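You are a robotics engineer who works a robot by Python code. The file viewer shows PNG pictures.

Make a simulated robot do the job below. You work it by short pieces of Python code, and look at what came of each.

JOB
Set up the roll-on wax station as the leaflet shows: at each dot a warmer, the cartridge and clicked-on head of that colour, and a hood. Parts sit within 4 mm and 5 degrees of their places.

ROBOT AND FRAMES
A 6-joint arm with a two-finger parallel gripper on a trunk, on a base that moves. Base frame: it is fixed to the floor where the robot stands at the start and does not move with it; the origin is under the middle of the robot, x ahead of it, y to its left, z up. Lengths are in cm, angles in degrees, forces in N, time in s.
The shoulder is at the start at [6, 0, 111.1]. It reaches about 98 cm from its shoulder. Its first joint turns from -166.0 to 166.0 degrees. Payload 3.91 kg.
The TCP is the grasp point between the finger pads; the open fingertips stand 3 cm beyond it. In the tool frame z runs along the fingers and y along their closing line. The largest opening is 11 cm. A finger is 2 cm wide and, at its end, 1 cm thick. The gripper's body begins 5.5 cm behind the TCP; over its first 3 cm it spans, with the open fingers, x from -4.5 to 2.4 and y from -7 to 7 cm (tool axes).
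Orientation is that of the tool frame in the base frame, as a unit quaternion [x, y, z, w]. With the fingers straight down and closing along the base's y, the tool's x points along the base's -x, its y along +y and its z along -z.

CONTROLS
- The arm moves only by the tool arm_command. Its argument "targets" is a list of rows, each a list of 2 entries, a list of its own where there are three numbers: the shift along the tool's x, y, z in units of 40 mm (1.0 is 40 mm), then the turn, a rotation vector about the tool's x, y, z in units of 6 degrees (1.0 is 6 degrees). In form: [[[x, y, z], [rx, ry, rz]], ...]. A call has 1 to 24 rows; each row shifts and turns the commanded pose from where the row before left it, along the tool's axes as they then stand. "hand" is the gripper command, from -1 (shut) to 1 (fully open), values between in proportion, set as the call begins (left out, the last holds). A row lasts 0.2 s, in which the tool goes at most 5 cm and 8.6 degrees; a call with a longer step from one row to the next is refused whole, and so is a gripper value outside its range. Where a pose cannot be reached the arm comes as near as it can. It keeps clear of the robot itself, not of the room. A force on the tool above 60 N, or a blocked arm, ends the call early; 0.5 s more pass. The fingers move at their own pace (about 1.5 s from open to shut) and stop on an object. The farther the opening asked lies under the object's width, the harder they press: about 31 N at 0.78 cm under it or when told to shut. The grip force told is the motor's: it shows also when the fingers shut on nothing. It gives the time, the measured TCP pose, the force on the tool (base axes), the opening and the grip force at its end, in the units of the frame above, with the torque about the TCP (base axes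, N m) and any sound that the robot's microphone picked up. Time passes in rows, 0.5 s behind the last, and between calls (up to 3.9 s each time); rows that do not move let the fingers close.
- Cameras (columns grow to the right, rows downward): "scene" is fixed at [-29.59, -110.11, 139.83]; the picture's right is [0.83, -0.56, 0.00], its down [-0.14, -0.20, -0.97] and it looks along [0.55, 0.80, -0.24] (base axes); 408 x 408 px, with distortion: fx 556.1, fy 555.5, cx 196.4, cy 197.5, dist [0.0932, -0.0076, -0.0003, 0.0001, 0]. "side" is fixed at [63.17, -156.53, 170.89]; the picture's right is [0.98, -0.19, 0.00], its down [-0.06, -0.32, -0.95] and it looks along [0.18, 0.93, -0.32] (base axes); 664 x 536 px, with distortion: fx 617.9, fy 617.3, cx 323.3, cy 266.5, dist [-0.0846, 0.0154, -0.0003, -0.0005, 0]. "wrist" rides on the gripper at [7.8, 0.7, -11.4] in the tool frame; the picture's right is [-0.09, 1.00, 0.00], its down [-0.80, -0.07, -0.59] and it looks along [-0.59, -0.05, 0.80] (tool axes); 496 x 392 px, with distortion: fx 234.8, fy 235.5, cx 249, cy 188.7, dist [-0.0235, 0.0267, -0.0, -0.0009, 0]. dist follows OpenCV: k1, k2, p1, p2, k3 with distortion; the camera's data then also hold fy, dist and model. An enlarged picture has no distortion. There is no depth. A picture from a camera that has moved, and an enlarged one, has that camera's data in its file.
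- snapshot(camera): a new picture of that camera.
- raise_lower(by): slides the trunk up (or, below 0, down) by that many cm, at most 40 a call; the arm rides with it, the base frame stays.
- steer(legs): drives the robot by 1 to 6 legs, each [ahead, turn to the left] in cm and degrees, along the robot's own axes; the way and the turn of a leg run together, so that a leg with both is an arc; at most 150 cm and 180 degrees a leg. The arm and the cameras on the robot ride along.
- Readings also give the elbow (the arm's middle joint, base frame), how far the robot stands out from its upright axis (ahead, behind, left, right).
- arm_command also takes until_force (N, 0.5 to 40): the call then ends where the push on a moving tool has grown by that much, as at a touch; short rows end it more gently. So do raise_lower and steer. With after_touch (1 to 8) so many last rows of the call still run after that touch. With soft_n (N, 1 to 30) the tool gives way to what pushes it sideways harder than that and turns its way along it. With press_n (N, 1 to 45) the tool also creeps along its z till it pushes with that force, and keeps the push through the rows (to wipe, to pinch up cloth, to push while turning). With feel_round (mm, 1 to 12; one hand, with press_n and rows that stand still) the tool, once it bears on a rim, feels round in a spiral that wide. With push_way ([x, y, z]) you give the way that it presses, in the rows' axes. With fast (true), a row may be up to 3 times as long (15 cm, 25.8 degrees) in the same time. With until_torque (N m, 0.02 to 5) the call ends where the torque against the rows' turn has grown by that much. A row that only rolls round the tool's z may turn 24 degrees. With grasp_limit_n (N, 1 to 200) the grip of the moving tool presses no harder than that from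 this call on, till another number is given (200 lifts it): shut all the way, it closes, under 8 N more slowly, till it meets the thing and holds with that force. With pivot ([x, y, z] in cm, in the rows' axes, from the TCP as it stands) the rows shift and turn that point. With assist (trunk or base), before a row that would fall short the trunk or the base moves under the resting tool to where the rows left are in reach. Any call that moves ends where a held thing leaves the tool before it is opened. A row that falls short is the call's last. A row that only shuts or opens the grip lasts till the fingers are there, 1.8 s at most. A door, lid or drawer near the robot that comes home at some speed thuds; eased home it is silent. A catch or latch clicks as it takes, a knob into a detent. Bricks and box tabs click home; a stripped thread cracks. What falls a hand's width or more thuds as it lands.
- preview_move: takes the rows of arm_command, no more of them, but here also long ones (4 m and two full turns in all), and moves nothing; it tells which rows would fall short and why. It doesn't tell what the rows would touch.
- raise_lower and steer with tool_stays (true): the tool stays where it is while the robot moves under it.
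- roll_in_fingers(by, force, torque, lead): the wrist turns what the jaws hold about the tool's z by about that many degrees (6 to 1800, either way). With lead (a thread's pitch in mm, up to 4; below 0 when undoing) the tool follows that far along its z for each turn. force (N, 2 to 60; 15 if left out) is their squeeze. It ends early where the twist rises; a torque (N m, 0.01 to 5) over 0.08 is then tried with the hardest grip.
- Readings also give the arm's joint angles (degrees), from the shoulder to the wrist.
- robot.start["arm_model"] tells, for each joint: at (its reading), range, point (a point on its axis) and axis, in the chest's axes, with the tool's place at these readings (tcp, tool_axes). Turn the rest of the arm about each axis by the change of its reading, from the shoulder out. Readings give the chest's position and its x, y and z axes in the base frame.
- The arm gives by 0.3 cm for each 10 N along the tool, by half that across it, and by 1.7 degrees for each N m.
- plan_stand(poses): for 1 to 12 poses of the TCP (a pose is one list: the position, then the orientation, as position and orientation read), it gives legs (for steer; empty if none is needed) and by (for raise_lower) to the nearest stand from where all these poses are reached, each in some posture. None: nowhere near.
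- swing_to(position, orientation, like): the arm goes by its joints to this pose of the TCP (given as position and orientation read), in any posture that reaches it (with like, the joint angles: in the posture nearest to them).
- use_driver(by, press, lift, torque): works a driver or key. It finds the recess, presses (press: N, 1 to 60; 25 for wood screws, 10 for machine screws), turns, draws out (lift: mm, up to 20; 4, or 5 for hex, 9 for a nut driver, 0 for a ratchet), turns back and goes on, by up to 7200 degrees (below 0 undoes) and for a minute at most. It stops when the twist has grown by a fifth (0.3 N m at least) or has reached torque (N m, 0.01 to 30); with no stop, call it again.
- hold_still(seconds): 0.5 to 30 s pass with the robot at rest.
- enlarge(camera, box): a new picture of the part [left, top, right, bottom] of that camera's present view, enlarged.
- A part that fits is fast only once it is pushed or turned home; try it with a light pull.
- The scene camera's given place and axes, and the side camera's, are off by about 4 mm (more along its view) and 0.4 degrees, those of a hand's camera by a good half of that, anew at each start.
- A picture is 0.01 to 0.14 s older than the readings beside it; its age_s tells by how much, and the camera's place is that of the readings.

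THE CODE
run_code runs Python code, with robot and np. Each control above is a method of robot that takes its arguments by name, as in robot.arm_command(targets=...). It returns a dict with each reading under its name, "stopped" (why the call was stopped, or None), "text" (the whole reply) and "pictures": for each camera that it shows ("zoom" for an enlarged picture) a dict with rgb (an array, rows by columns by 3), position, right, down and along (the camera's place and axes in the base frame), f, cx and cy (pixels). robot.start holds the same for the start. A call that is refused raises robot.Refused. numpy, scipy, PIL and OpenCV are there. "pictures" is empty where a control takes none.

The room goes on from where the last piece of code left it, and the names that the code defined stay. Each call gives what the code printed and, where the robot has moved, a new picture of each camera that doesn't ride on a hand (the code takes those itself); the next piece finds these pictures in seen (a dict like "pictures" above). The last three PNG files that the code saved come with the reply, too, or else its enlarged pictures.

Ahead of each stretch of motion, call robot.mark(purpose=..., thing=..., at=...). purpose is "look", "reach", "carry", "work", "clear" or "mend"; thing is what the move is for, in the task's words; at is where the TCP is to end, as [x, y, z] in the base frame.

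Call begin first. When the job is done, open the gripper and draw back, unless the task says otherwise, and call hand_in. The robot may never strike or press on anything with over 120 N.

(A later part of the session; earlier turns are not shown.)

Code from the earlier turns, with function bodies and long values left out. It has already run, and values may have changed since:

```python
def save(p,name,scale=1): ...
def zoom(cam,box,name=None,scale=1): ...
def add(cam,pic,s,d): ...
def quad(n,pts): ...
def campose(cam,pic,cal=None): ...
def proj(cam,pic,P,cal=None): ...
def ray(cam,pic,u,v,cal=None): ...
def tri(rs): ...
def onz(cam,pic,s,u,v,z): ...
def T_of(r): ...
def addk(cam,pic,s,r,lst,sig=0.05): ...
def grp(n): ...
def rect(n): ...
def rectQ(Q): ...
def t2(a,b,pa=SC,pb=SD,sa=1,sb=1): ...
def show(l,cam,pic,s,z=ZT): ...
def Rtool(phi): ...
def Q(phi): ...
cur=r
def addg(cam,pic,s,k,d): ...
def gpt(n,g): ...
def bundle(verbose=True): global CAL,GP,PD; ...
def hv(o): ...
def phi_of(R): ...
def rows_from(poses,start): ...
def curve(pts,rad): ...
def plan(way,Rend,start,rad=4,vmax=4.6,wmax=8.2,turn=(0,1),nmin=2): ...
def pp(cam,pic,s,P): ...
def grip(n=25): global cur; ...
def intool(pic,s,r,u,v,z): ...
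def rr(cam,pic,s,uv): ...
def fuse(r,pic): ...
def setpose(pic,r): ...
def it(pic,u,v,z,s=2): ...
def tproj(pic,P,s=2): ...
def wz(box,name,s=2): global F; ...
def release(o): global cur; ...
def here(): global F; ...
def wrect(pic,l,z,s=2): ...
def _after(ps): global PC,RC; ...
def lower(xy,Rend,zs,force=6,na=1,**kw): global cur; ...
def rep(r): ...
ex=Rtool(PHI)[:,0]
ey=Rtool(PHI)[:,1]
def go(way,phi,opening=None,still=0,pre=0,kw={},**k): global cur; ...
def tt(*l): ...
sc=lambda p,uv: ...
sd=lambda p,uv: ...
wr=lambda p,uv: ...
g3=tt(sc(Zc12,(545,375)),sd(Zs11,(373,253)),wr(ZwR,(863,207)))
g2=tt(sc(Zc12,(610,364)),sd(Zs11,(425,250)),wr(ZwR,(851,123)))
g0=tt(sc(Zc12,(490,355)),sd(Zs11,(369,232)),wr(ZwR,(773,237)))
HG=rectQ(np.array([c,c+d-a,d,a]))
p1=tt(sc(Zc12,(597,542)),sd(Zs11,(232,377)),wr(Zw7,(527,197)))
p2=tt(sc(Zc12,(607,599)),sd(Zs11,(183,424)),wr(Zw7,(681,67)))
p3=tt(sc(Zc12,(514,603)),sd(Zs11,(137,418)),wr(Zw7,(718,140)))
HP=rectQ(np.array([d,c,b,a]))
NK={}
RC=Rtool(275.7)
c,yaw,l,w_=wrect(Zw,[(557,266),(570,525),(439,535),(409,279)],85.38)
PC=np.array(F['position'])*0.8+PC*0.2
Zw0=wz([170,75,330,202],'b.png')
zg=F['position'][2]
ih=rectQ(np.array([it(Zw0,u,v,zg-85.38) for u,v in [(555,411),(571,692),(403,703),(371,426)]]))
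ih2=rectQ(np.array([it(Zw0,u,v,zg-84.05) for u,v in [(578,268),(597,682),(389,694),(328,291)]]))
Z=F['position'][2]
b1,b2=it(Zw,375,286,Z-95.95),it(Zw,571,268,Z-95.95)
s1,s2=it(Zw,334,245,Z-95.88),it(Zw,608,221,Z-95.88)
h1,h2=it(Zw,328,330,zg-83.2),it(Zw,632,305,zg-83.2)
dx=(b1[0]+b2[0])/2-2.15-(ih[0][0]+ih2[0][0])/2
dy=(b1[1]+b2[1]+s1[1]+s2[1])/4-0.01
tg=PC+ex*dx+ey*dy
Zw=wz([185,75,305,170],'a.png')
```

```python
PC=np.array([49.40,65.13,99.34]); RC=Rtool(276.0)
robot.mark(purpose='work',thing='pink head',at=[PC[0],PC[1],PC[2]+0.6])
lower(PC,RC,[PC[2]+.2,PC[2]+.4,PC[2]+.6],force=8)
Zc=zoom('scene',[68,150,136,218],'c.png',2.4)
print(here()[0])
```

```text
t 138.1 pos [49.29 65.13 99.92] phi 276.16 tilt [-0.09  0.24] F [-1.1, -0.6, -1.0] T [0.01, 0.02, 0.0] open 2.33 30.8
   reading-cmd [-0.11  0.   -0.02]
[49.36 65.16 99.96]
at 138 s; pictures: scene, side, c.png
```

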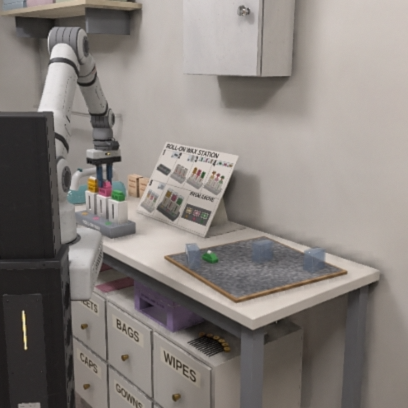

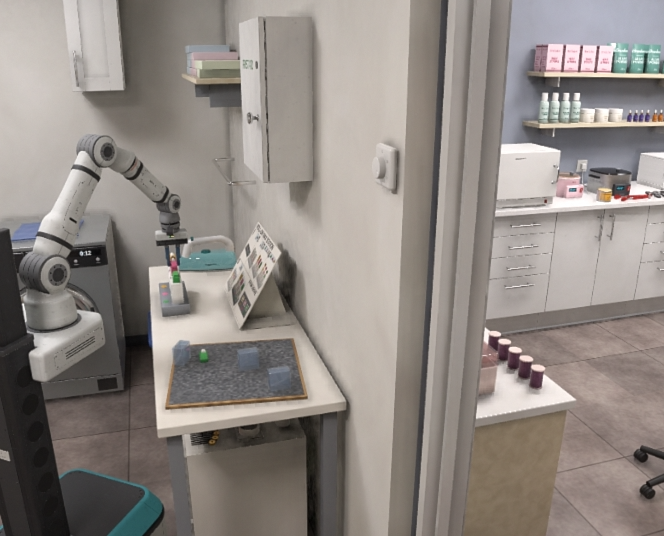

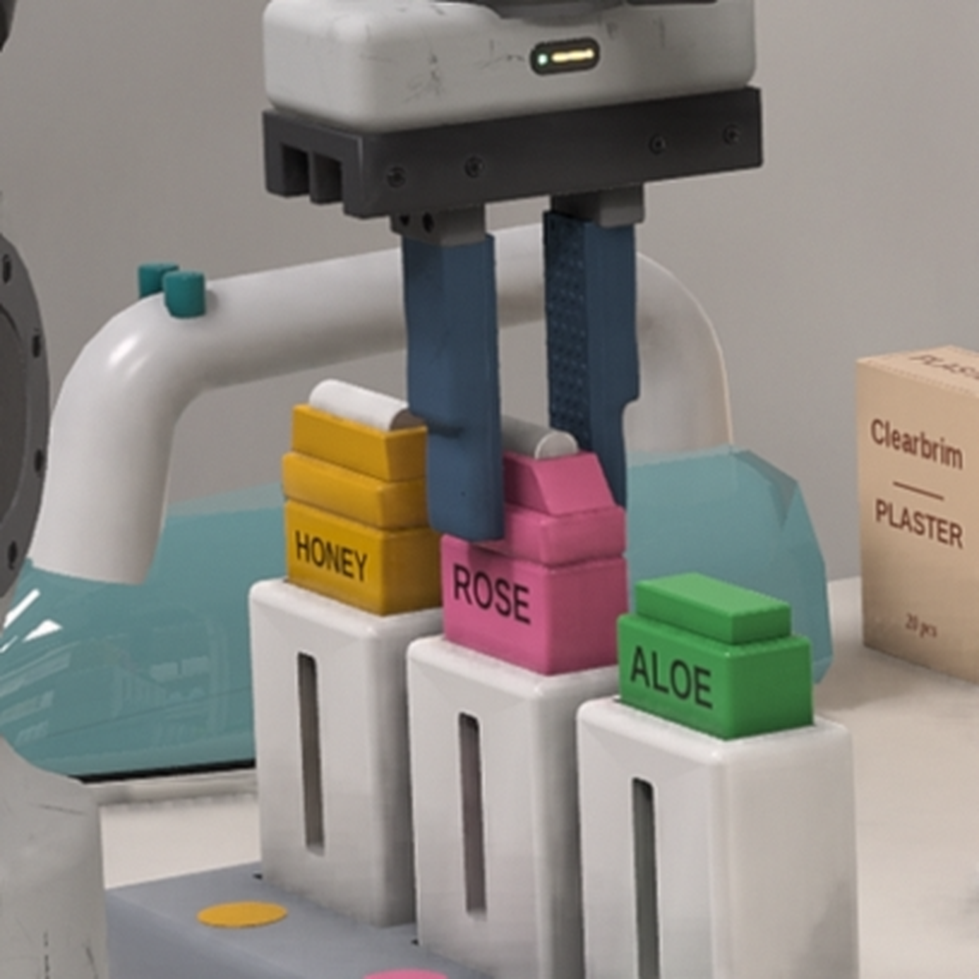

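```python
robot.mark(purpose='work',thing='pink head',at=[PC[0],PC[1],99.4])
lower(PC,RC,[99.75,99.55,99.4,99.25,99.1,98.95,98.8],force=4)
assert cur['stopped']; PC[2]=99.38
robot.mark(purpose='clear',thing='pink head',at=PC.tolist())
release(3.5)
c=HG[0]
robot.mark(purpose='reach',thing='green head',at=[c[0],c[1],86.35])
go([[PC[0],PC[1],106],[c[0],c[1],97.5],[c[0],c[1],92.5]],273.5,rad=[3.2,4],turn=(.1,.9))
Zw=wz([170,60,370,218],'a.png'); print(F['position'],pp('wrist',Zw,2,[g0,g2,g3]))
```

```text
t 139.8 pos [49.42 65.19 99.32] phi 276.16 tilt [-0.09  0.24] F [-1.1, 0.5, 1.2] T [0.01, 0.01, -0.01] open 2.33 30.7
   > stopped in row 6: the force on the tool changed by as much as was asked; the commanded pose now lies on the row's line, as far along as the tool got
   !! stopped
   reading-cmd [0.02 0.06 0.  ]
t 140.4 pos [49.43 65.2  99.29] phi 276.16 tilt [-0.09  0.24] F [-0.6, -1.1, 0.9] T [0.0, -0.04, -0.02] open 3.51 0.1
   > mean force: [-0.2, -0.39, 0.37]
rows 17
t 144.3 pos [58.9  15.09 92.49] phi 273.81 tilt [-0.09  0.24] F [-0.4, 0.7, 0.1] T [-0.04, -0.01, 0.02] open 3.51 0.0
   reading-cmd [-0.07 -0.01 -0.01]
[58.98 15.12 92.5 ] [[438.0, 388.0], [325.0, 290.0], [430.0, 284.0]]
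at 144 s; pictures: scene, side, a.png
```

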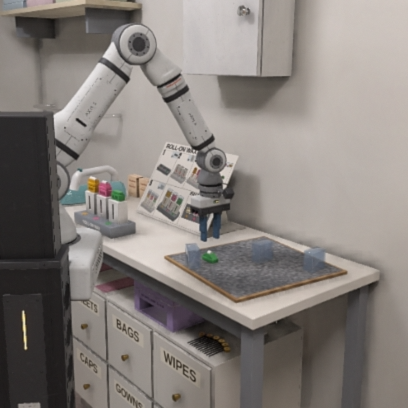

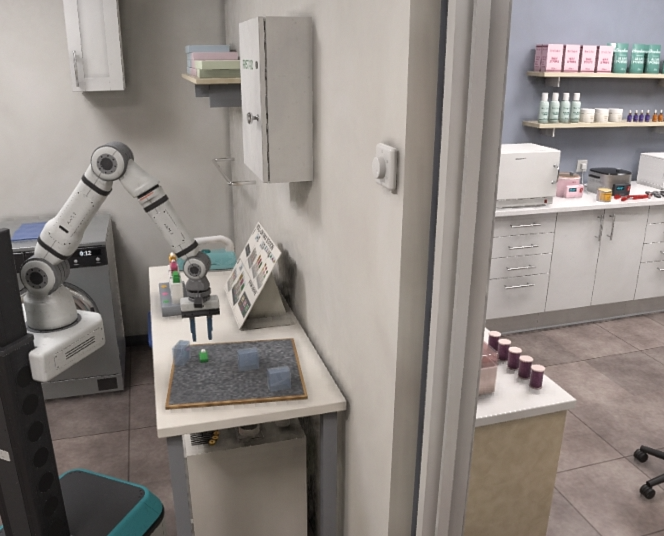

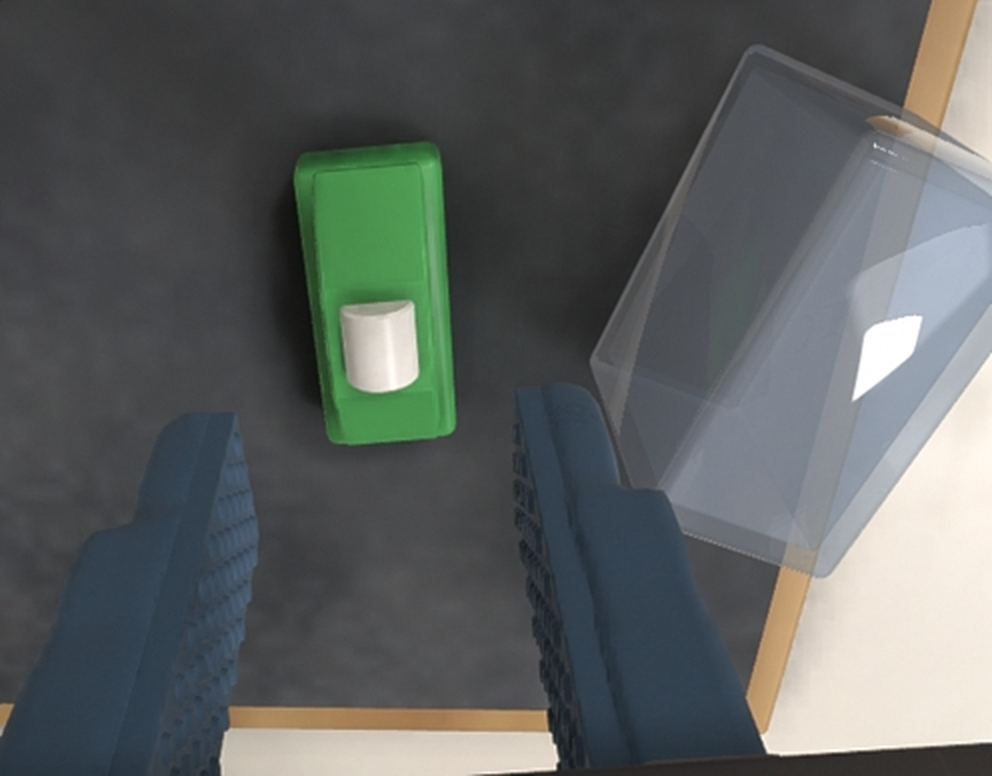

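```python
ZwG=Zw
zt=F['position'][2]-83.08
a,b=it(Zw,752,42,zt),it(Zw,589,360,zt); print(a,b,'y at x=-1:',np.interp(-1,[b[0],a[0]],[b[1],a[1]]))
c,yaw,l,w_=wrect(Zw,[(442,158),(456,434),(329,446),(293,173)],84.05); print(c,yaw,l,w_)
print([onz('wrist',Zw,2,u,v,z) for u,v,z in [(752,42,83.08),(589,360,83.08),(828,580,88.8)]])
```

```text
[3.62 6.24 9.42] [-1.58  3.73  9.42] y at x=-1: 4.009098914229411
[59.   15.12 84.05] 93.7 4.94 2.41
[array([52.97, 11.14, 83.08]), array([55.13, 16.5 , 83.08]), array([52.15, 17.66, 88.8 ])]
at 144 s; pictures: none, as the robot has not moved
```

```python
robot.mark(purpose='reach',thing='green head',at=[c[0],c[1],86.35])
go([[c[0]+.03,c[1]-.03,86.35]],273.5,nmin=6,turn=(0,.6))
grip(200)
Zw0=wz([170,75,330,202],'b.png'); print(F['position']); zg=F['position'][2]
assert 2.2<cur['opening']<2.42
tg=NK['G'][0]+np.array([.05,.05,0])
robot.mark(purpose='carry',thing='green head',at=[tg[0],tg[1],99.3])
go([[PC[0],PC[1],98],[tg[0],tg[1],104.5],[tg[0],tg[1],101.6]],275.7,rad=[5,2.9],turn=(.2,.92),still=1)
Zw=wz([185,75,305,170],'a.png'); print(F['position'],np.degrees(T_of(F)[1][:2,2]))
```

```text
rows 6
t 145.9 pos [59.07 15.17 86.33] phi 273.81 tilt [-0.08  0.08] F [0.5, -1.0, 0.3] T [0.01, 0.0, 0.0] open 3.51 0.0
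   reading-cmd [ 0.04  0.08 -0.02]
t 146.6 pos [59.07 15.15 86.31] phi 273.40 tilt [-0.    0.16] F [0.6, -0.3, -0.2] T [0.02, 0.0, -0.02] open 2.32 31.4
   > mean force: [-0.34, 0.02, 0.16]
[59.08 15.16 86.29]
rows 16
t 150.0 pos [ 50.28  56.98 101.61] phi 275.84 tilt [0.16 0.01] F [0.7, -0.1, -0.6] T [0.03, -0.02, 0.01] open 2.32 30.8
   reading-cmd [-0.05 -0.05  0.01]
[ 50.34  56.99 101.66] [0.15 0.03]
at 150 s; pictures: scene, side, b.png, a.png
```

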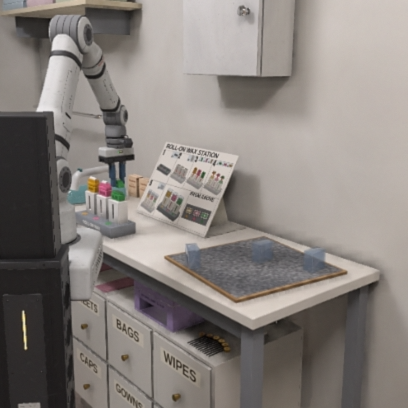

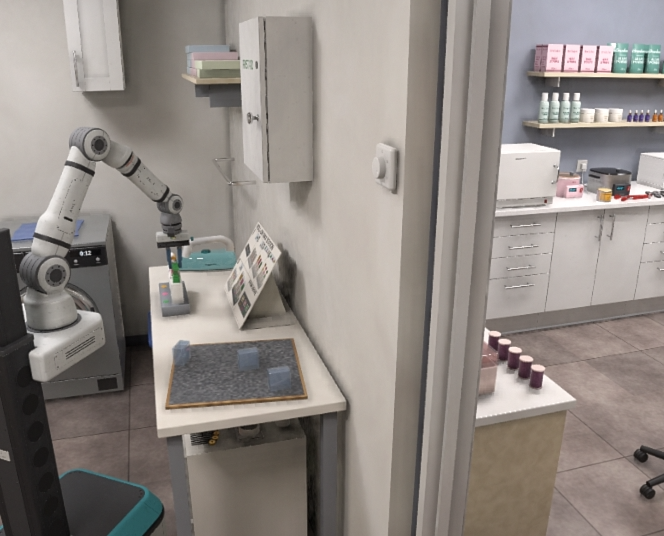

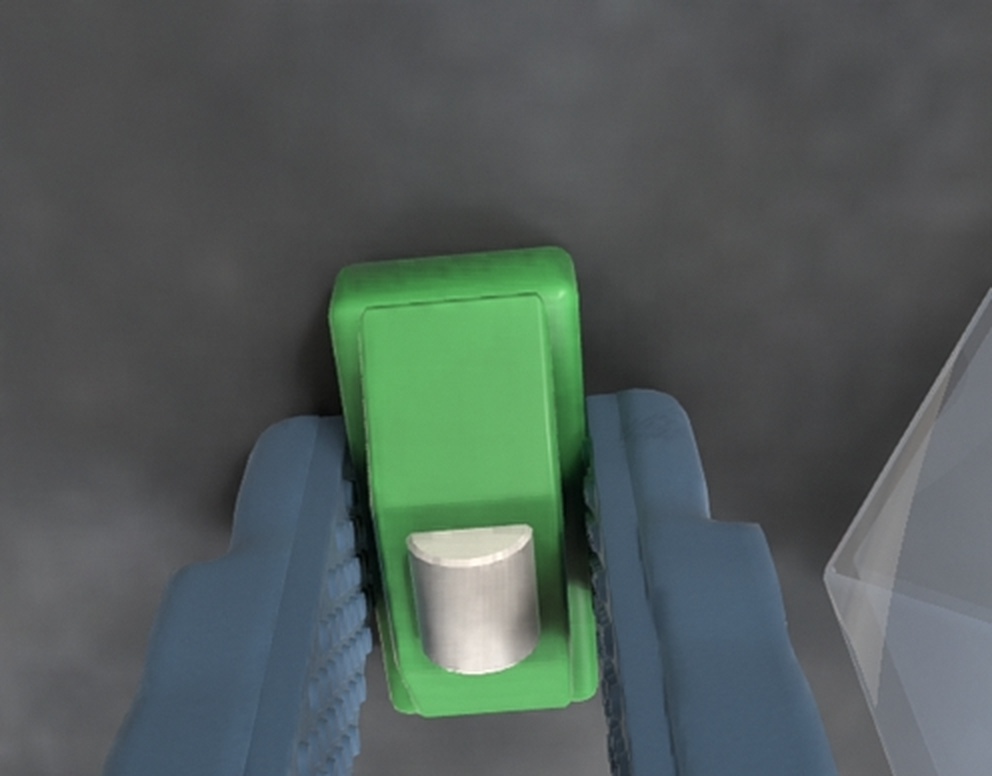

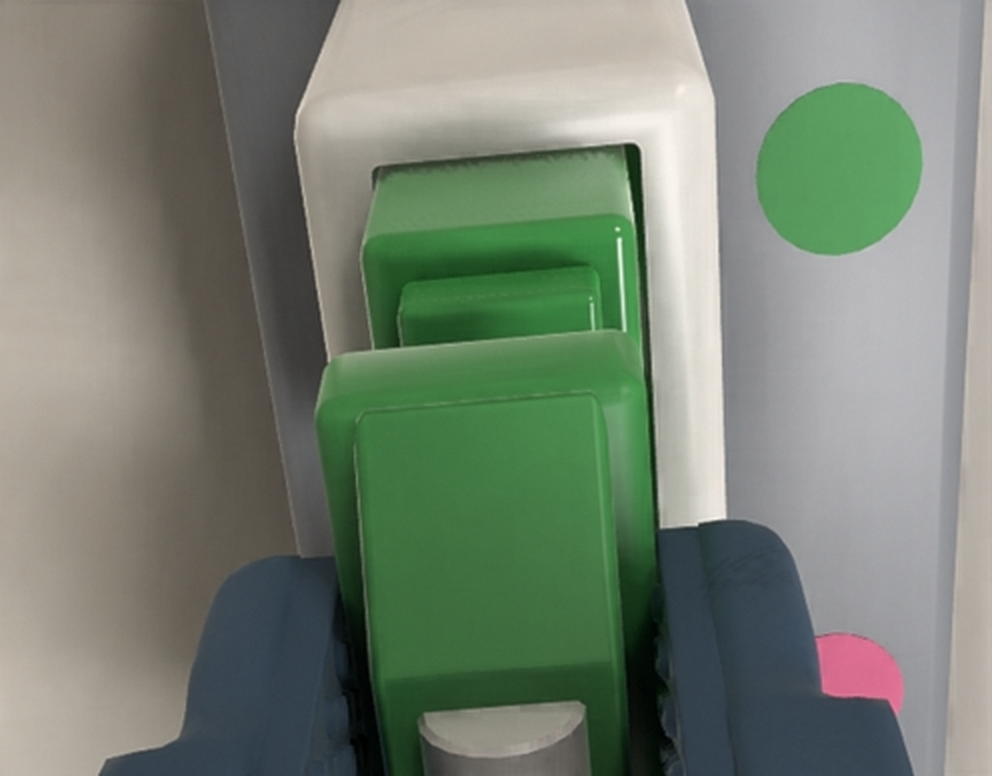

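```python
ih2=rectQ(np.array([it(Zw0,u,v,zg-84.05) for u,v in [(579,289),(599,700),(394,713),(328,311)]])); print(ih2)
Z=F['position'][2]
b1,b2=it(Zw,403,283,Z-95.95),it(Zw,597,264,Z-95.95); s1,s2=it(Zw,360,240,Z-95.88),it(Zw,635,216,Z-95.88)
h1,h2=it(Zw,328,356,zg-83.2),it(Zw,632,329,zg-83.2)
print(b1,b2,s1,s2,h1,h2)
dx=(b1[0]+b2[0])/2-2.15-(ih2[0][0]+.015); dy=(b1[1]+b2[1]+s1[1]+s2[1])/4-0.01; print(dx,dy)
assert abs(dx)<.3 and abs(dy)<.3
tg=PC+ex*dx+ey*dy
robot.mark(purpose='work',thing='green head',at=[tg[0],tg[1],99.3])
lower(tg,275.7,[101.15,100.7,100.35,100.1,99.9,99.7,99.5,99.35,99.2,99.05,98.9,98.75,98.6,98.45,98.3,98.15,98.0],force=15)
Zc=zoom('scene',[72,154,140,222],'b.png',2.4)
if 'snap' in cur['text'] and cur['stopped']:
    PC[2]-=0.1
    robot.mark(purpose='work',thing='green head',at=[PC[0],PC[1],PC[2]+0.6])
    lower(PC,RC,[PC[2]+.2,PC[2]+.4,PC[2]+.6],force=8)
    Zc=zoom('scene',[72,154,140,222],'c.png',2.4); print(here()[0])
```

```text
(array([-0.02,  0.01,  2.24]), 180.0, 4.88, 2.39)
[ 2.2  -0.75  5.71] [2.22 0.94 5.71] [ 2.57 -1.08  5.78] [2.57 1.29 5.78] [ 2.54 -1.14  3.09] [2.54 1.14 3.09]
0.05837924049363487 0.08670425626734153
t 153.4 pos [50.17 57.   99.27] phi 275.84 tilt [0.15 0.17] F [0.2, -0.3, 1.7] T [0.04, 0.04, 0.0] open 2.32 31.0
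   > heard: snap
   > stopped in row 15: the force on the tool changed by as much as was asked; the commanded pose now lies on the row's line, as far along as the tool got
   !! stopped
   reading-cmd [-0.08  0.04  0.  ]
t 154.4 pos [50.24 57.05 99.83] phi 275.84 tilt [ 0.25 -0.07] F [0.4, -0.2, -0.8] T [0.01, -0.04, 0.01] open 2.32 31.6
   reading-cmd [-0.01  0.09  0.06]
[50.27 57.   99.82]
at 154 s; pictures: scene, side, b.png, c.png
```

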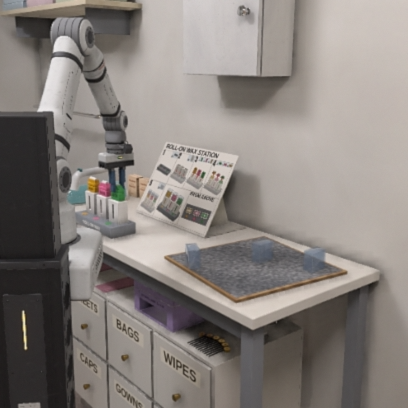

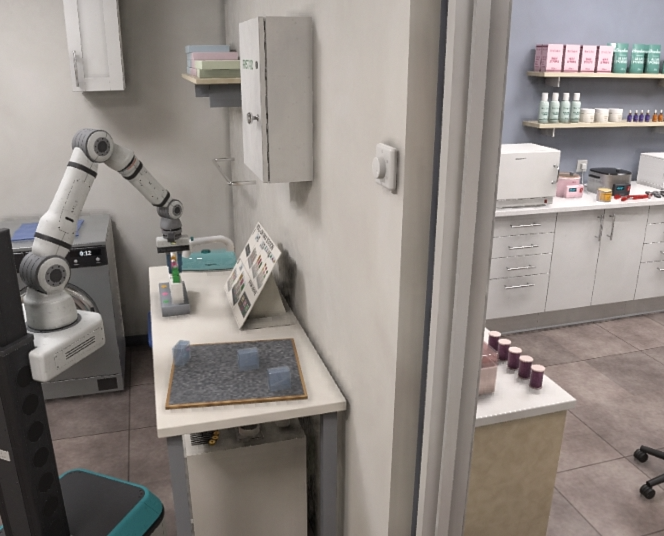

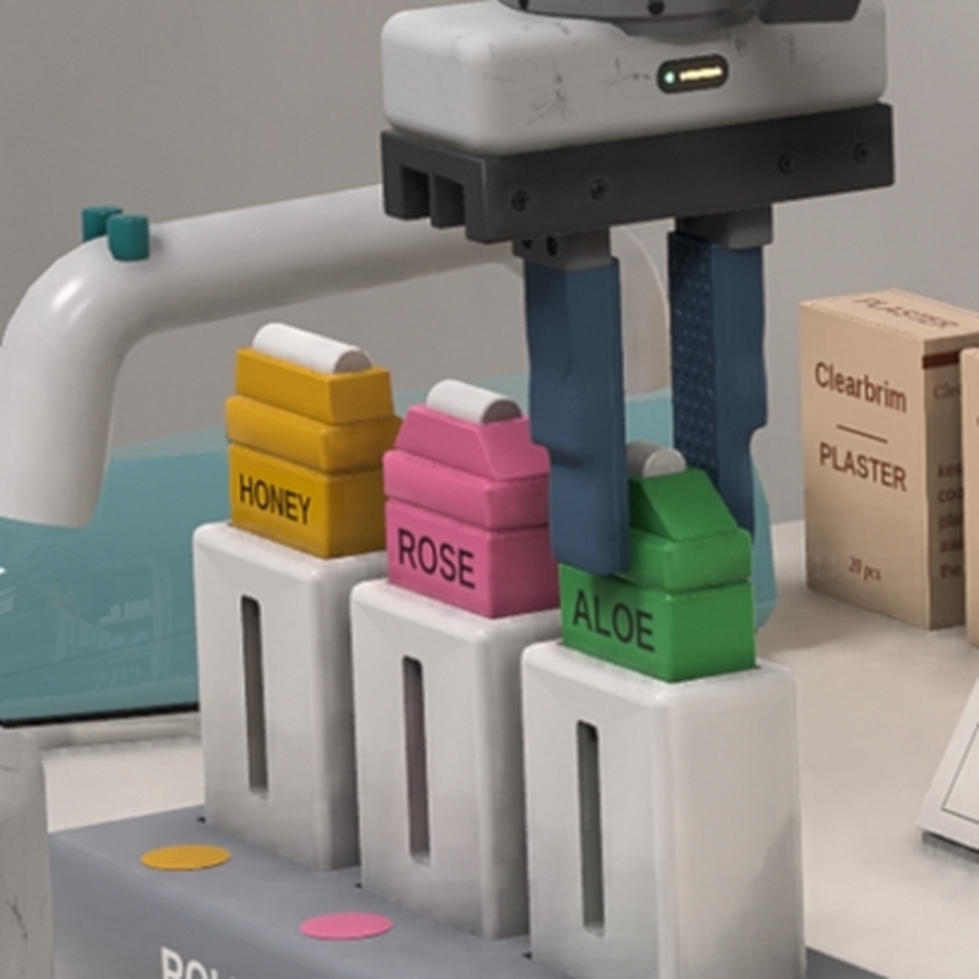

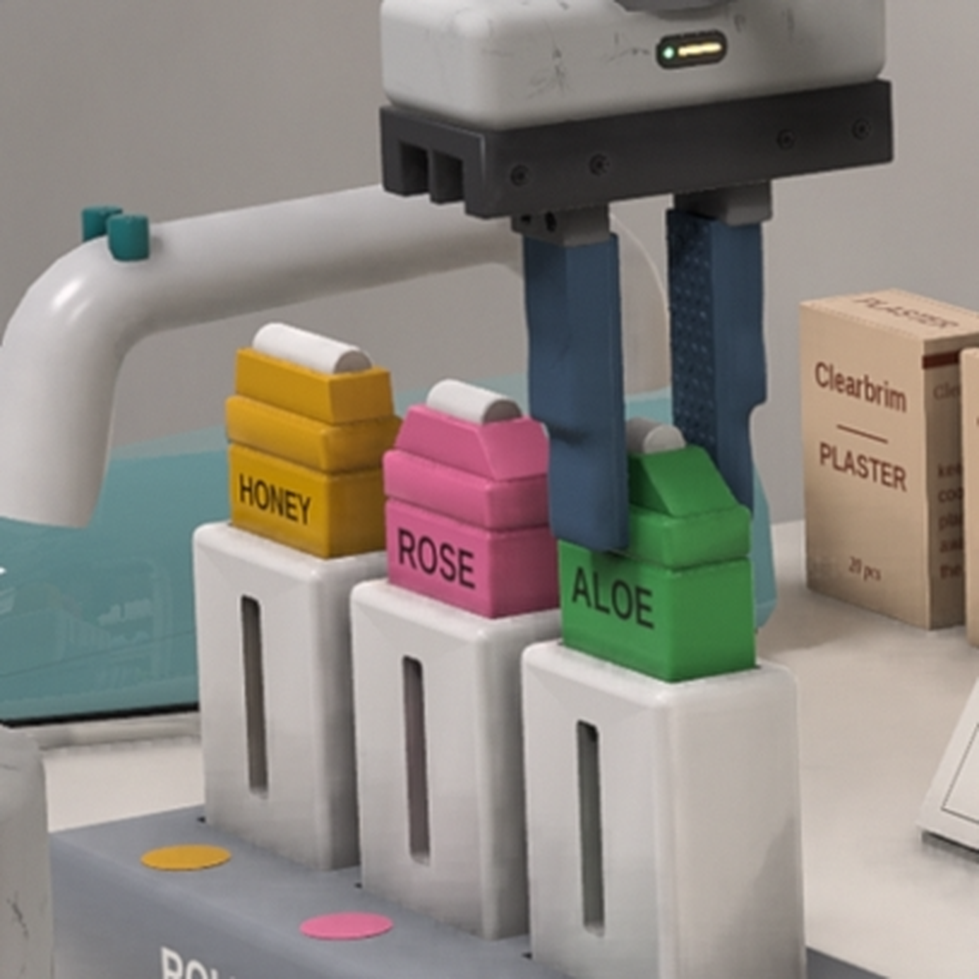

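```python
robot.mark(purpose='work',thing='green head',at=[PC[0],PC[1],99.25])
lower(PC,RC,[99.57,99.37,99.22,99.07,98.92,98.77,98.62],force=4)
assert cur['stopped']; PC[2]=99.24
robot.mark(purpose='clear',thing='green head',at=PC.tolist())
release(5.4)
c=np.array([52.56,14.40,88.5])
robot.mark(purpose='reach',thing='hood',at=c.tolist())
go([[PC[0],PC[1],106],[c[0],c[1],97.5],[c[0],c[1],93.2]],248.0,rad=[3.2,4],turn=(.1,.9))
Zw=wz([160,60,340,202],'a.png'); print(F['position'])
```

```text
t 156.1 pos [50.19 56.88 99.32] phi 275.84 tilt [0.16 0.01] F [-0.8, 0.2, 0.7] T [0.02, 0.04, -0.01] open 2.32 30.7
   > stopped in row 6: the force on the tool changed by as much as was asked; the commanded pose now lies on the row's line, as far along as the tool got
   !! stopped
   reading-cmd [-0.06 -0.08  0.  ]
t 156.8 pos [50.2  56.9  99.29] phi 275.84 tilt [0.16 0.01] F [0.1, 0.0, 0.0] T [-0.01, 0.0, -0.01] open 5.4 0.1
   > mean force: [0.12, -0.23, 0.19]
rows 15
t 160.2 pos [52.48 14.33 93.03] phi 248.08 tilt [-0.09 -0.06] F [-0.4, 0.3, 0.9] T [0.0, 0.03, 0.0] open 5.4 0.1
   reading-cmd [-0.08 -0.07 -0.17]
[52.5  14.34 93.07]
at 160 s; pictures: scene, side, a.png
```

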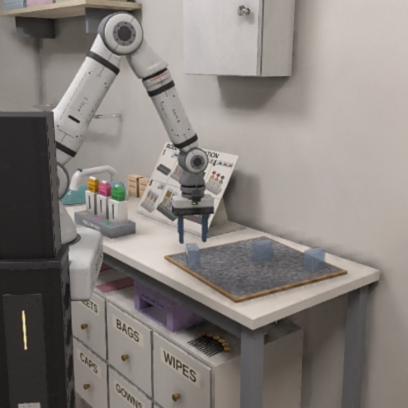

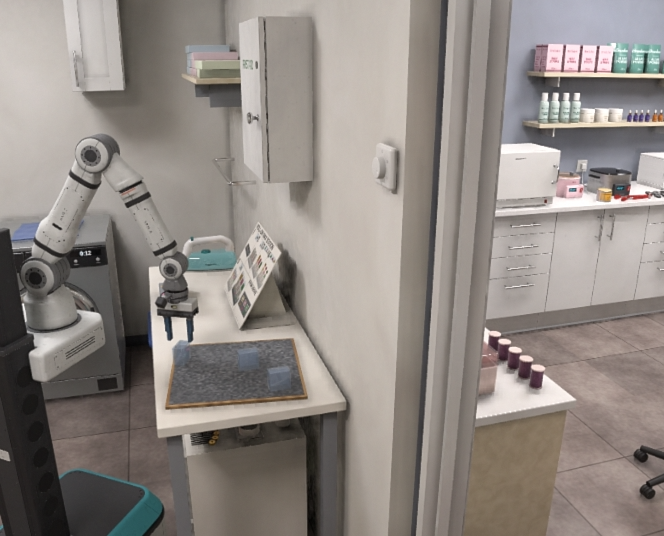

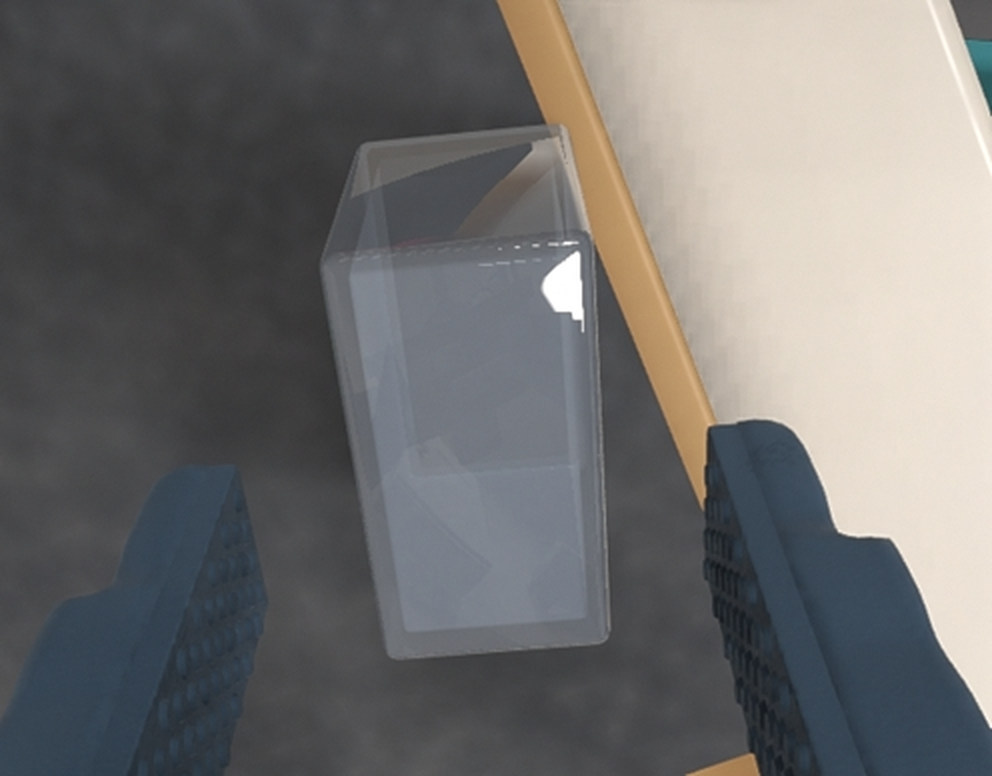

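```python
c,yaw,l,w_=wrect(Zw,[(595,237),(611,642),(387,661),(319,261)],88.7); print(c,yaw,l,w_)
print('inner',wrect(Zw,[(580,250),(587,617),(406,632),(349,269)],88.55))
print([onz('wrist',Zw,2,u,v,83.1) for u,v in [(358,143),(567,123)]])
PC=np.array(F['position'])*0.7+PC*0.3
robot.mark(purpose='reach',thing='hood',at=[c[0],c[1],88.5])
go([[c[0],c[1],88.5]],yaw+180,nmin=4,turn=(0,.6))
grip(12)
Zw0=wz([160,60,360,218],'b.png'); print(F['position']); zg=F['position'][2]
assert 3.1<cur['opening']<3.5
tg=np.array([48.66,72.88,0])
robot.mark(purpose='carry',thing='hood',at=[tg[0],tg[1],99.4])
go([[PC[0],PC[1],102],[tg[0],tg[1],109],[tg[0],tg[1],105.3]],275.6,rad=[6,3.2],turn=(.1,.9),still=1)
Zw=wz([185,55,305,150],'a.png'); print(F['position'],np.degrees(T_of(F)[1][:2,2]))
Zc=zoom('scene',[62,138,130,206],'c.png',2.4)
```

```text
[52.5  14.38 88.7 ] 68.3 5.77 3.27
inner (array([52.43, 14.31, 88.55]), 67.6, 5.23, 2.7)
[array([52.92, 11.06, 83.1 ]), array([49.94, 12.26, 83.1 ])]
rows 4
t 161.4 pos [52.44 14.35 88.43] phi 248.08 tilt [-0.03 -0.16] F [0.1, 0.5, 0.0] T [0.02, 0.02, 0.02] open 5.4 0.1
   reading-cmd [-0.06 -0.03 -0.07]
t 163.2 pos [52.28 14.45 88.51] phi 248.08 tilt [-0.03 -0.16] F [0.2, -0.7, -0.3] T [0.01, 0.0, 0.03] open 3.27 12.0
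   > mean force: [-0.12, -0.02, -0.09]
[52.38 14.46 88.55]
rows 20
t 167.5 pos [ 48.65  72.87 105.35] phi 275.43 tilt [0.16 0.01] F [1.0, 0.2, -0.4] T [-0.01, 0.01, -0.03] open 3.27 12.1
   reading-cmd [-0.01 -0.01  0.05]
[ 48.71  72.94 105.34] [0.15 0.  ]
at 167 s; pictures: scene, side, b.png, a.png, c.png
```

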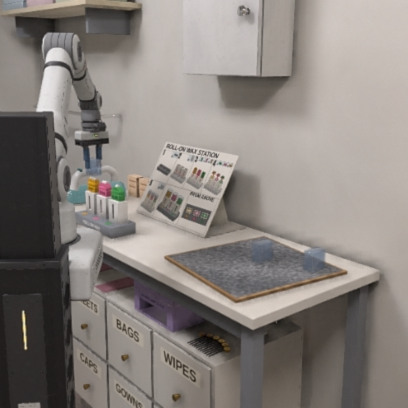

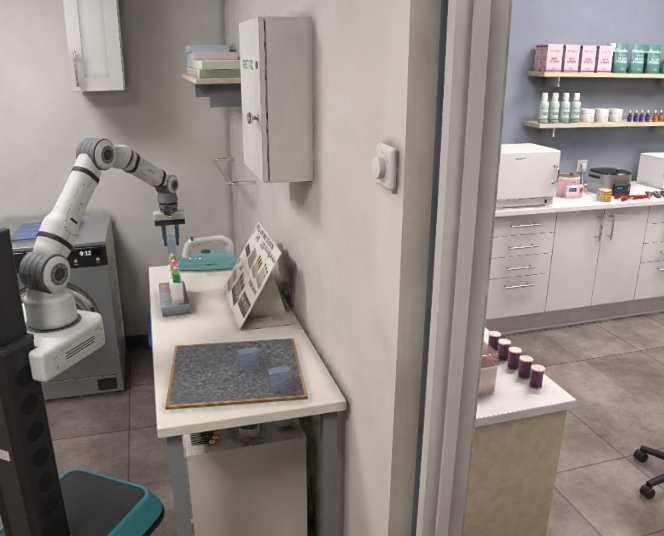

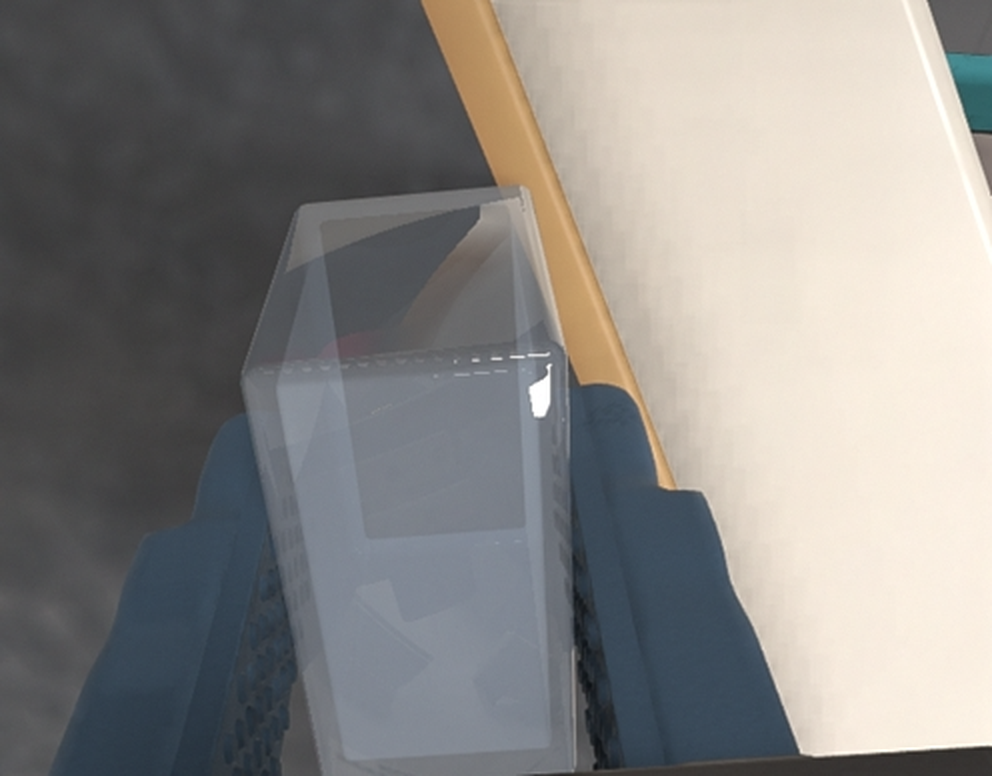

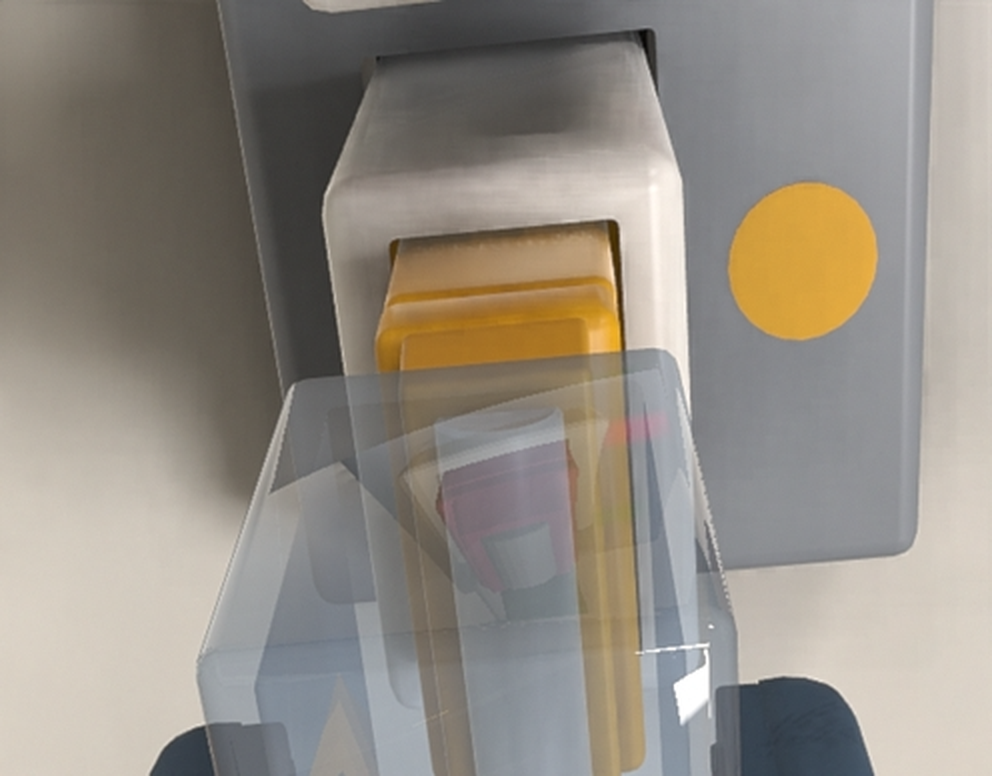

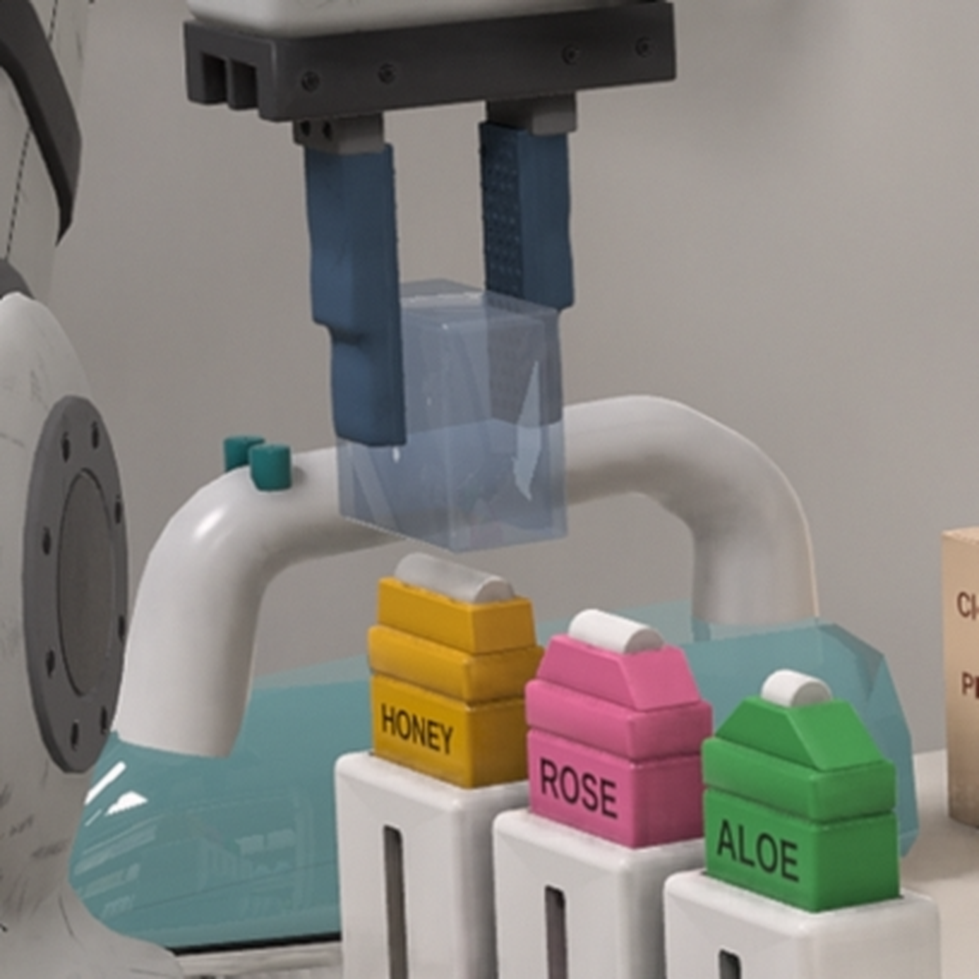

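```python
ih=rectQ(np.array([it(Zw0,u,v,zg-83.05) for u,v in [(509,205),(526,527),(365,539),(319,222)]])); print(ih)
Z=F['position'][2]
h1,h2=it(Zw,291,381,zg-83.1),it(Zw,672,347,zg-83.1)
s1,s2=it(Zw,385,300,Z-95.88),it(Zw,614,280,Z-95.88); w1,w2=it(Zw,388,241,Z-93.93),it(Zw,619,219,Z-93.93); k1,k2,k3=it(Zw,375,337,Z-97.0),it(Zw,619,315,Z-97.0),it(Zw,646,770,Z-97.0)
print(h1,h2,s1,s2,w1,w2,k1,k2,k3)
cx=np.array([(s1[0]+s2[0])/2-2.49,(w1[0]+w2[0])/2-2.57,(k2[0]+k3[0])/2]); cy=np.array([(s1[1]+s2[1])/2,(w1[1]+w2[1])/2,(k1[1]+k2[1])/2]); print(cx,cy)
dx=cx.mean()-ih[0][0]; dy=cy.mean()-ih[0][1]; print(dx,dy,(h1[0]+h2[0])/2-ih[0][0])
assert abs(dx)<.3 and abs(dy)<.3
tg=PC+ex*dx+ey*dy
lower(tg,275.7,[104.85,104.4,103.95,103.5,103.05,102.7,102.4,102.1,101.65,101.2,100.75,100.3,99.9,99.65,99.5,99.35,99.2,99.05,98.9,98.75,98.6],force=5)
Zc=zoom('scene',[62,145,130,213],'c.png',2.4)
Zw=wz([185,55,305,150],'a.png'); print(F['position'])
```

```text
(array([-0.  , -0.01,  5.5 ]), 180.0, 5.27, 2.69)
[ 2.9  -1.6   5.45] [2.9  1.6  5.45] [ 2.49 -1.1   9.46] [2.48 1.24 9.46] [ 2.62 -1.16 11.41] [ 2.63  1.38 11.41] [ 2.43 -1.13  8.34] [2.43 1.25 8.34] [-2.47  1.27  8.34]
[-0.    0.05 -0.02] [0.07 0.11 0.06]
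0.012814145332383342 0.08928242525445962 2.902081611979222
t 171.9 pos [48.52 72.97 99.46] phi 275.43 tilt [0.16 0.01] F [0.3, -0.1, 1.7] T [-0.04, 0.0, -0.04] open 3.27 11.9
   > stopped in row 20: the force on the tool changed by as much as was asked; the commanded pose now lies on the row's line, as far along as the tool got
   !! stopped
   reading-cmd [-0.05  0.11  0.  ]
[48.61 72.95 99.4 ]
at 172 s; pictures: scene, side, c.png, a.png
```

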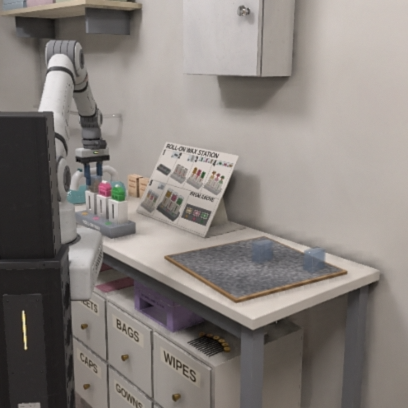

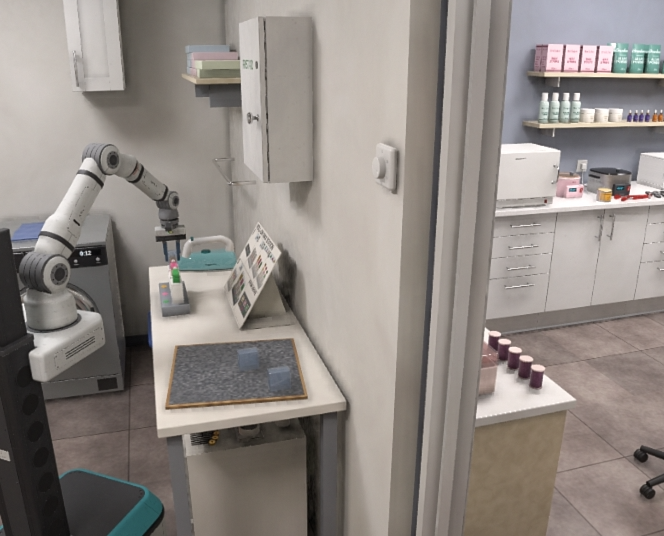

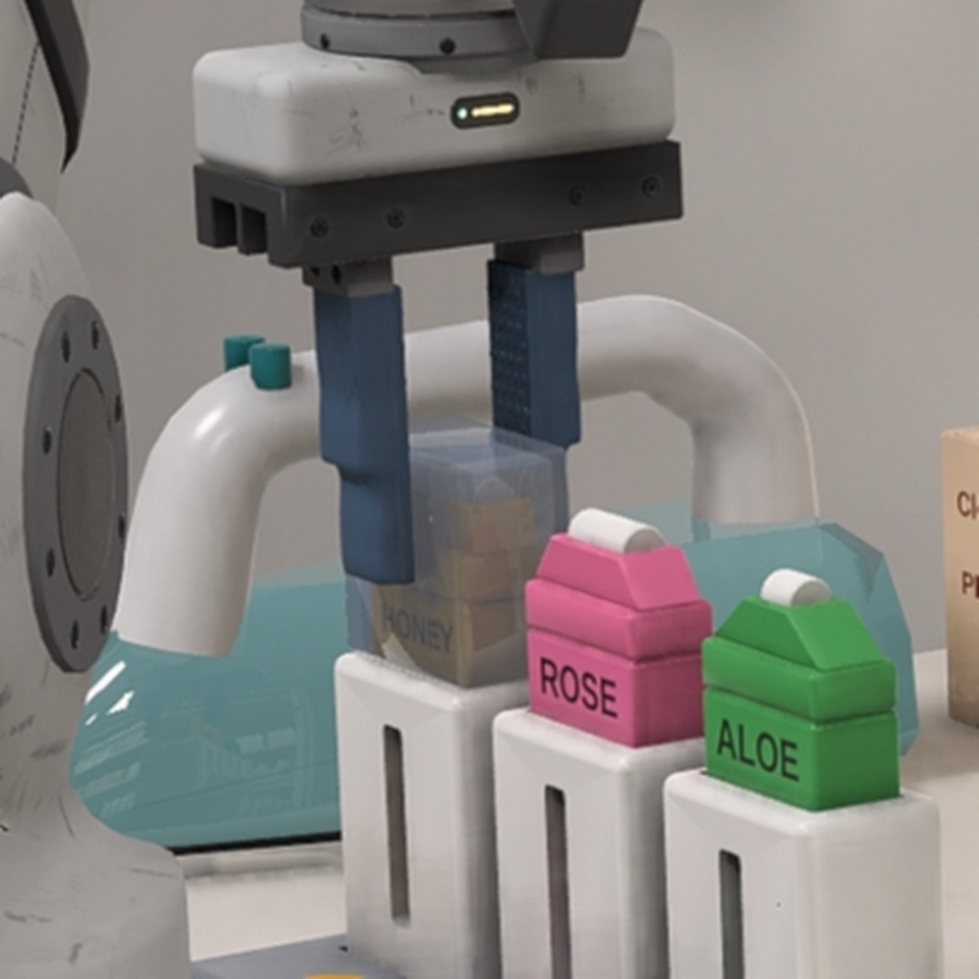

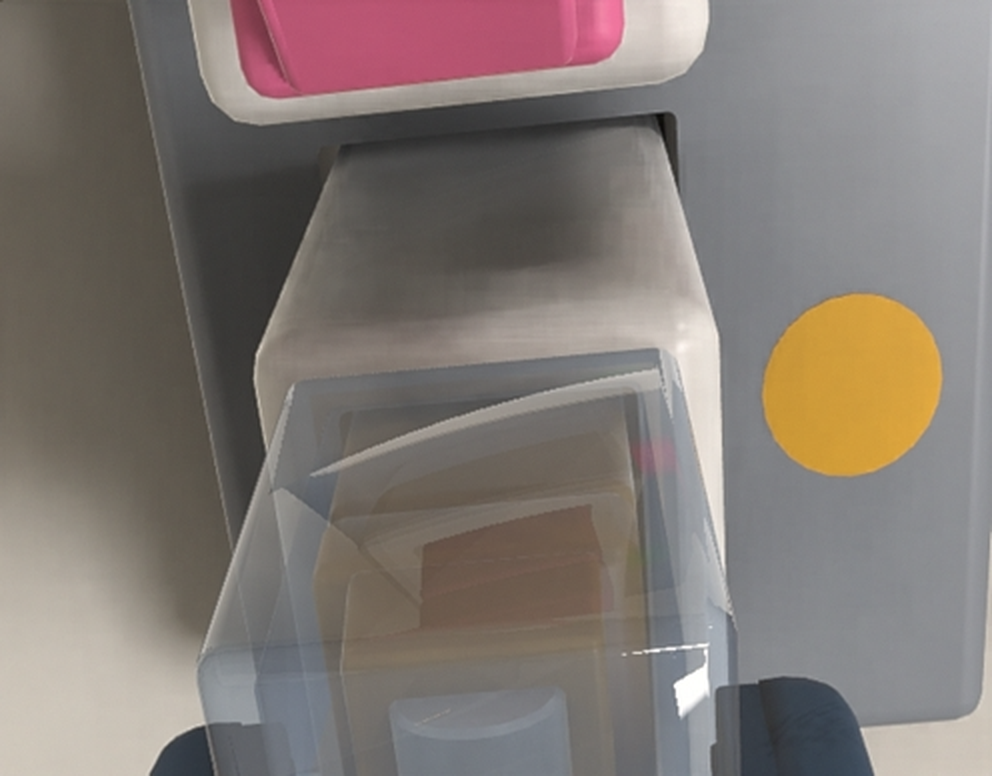

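```python
PC=np.array([48.60,72.92,99.34])
robot.mark(purpose='clear',thing='hood',at=PC.tolist())
release(5.4)
c=np.array([71.94,6.87,88.5])
robot.mark(purpose='reach',thing='hood',at=c.tolist())
go([[PC[0],PC[1],107],[c[0],c[1],98],[c[0],c[1],93.1]],187.3,rad=[3.2,4],turn=(.08,.92))
Zw=wz([160,60,340,202],'a.png'); print(F['position'])
```

```text
t 172.6 pos [48.53 72.98 99.42] phi 275.43 tilt [ 0.17 -0.15] F [-0.4, 0.2, 0.0] T [0.01, -0.01, -0.02] open 5.37 0.1
   > mean force: [0.0, -0.18, 0.37]
rows 21
t 177.2 pos [71.72  6.69 92.91] phi 187.34 tilt [0.1  0.24] F [0.0, -0.2, 0.0] T [0.03, 0.0, 0.01] open 5.37 0.0
   reading-cmd [-0.22 -0.18 -0.19]
[71.72  6.68 92.93]
at 177 s; pictures: scene, side, a.png
```

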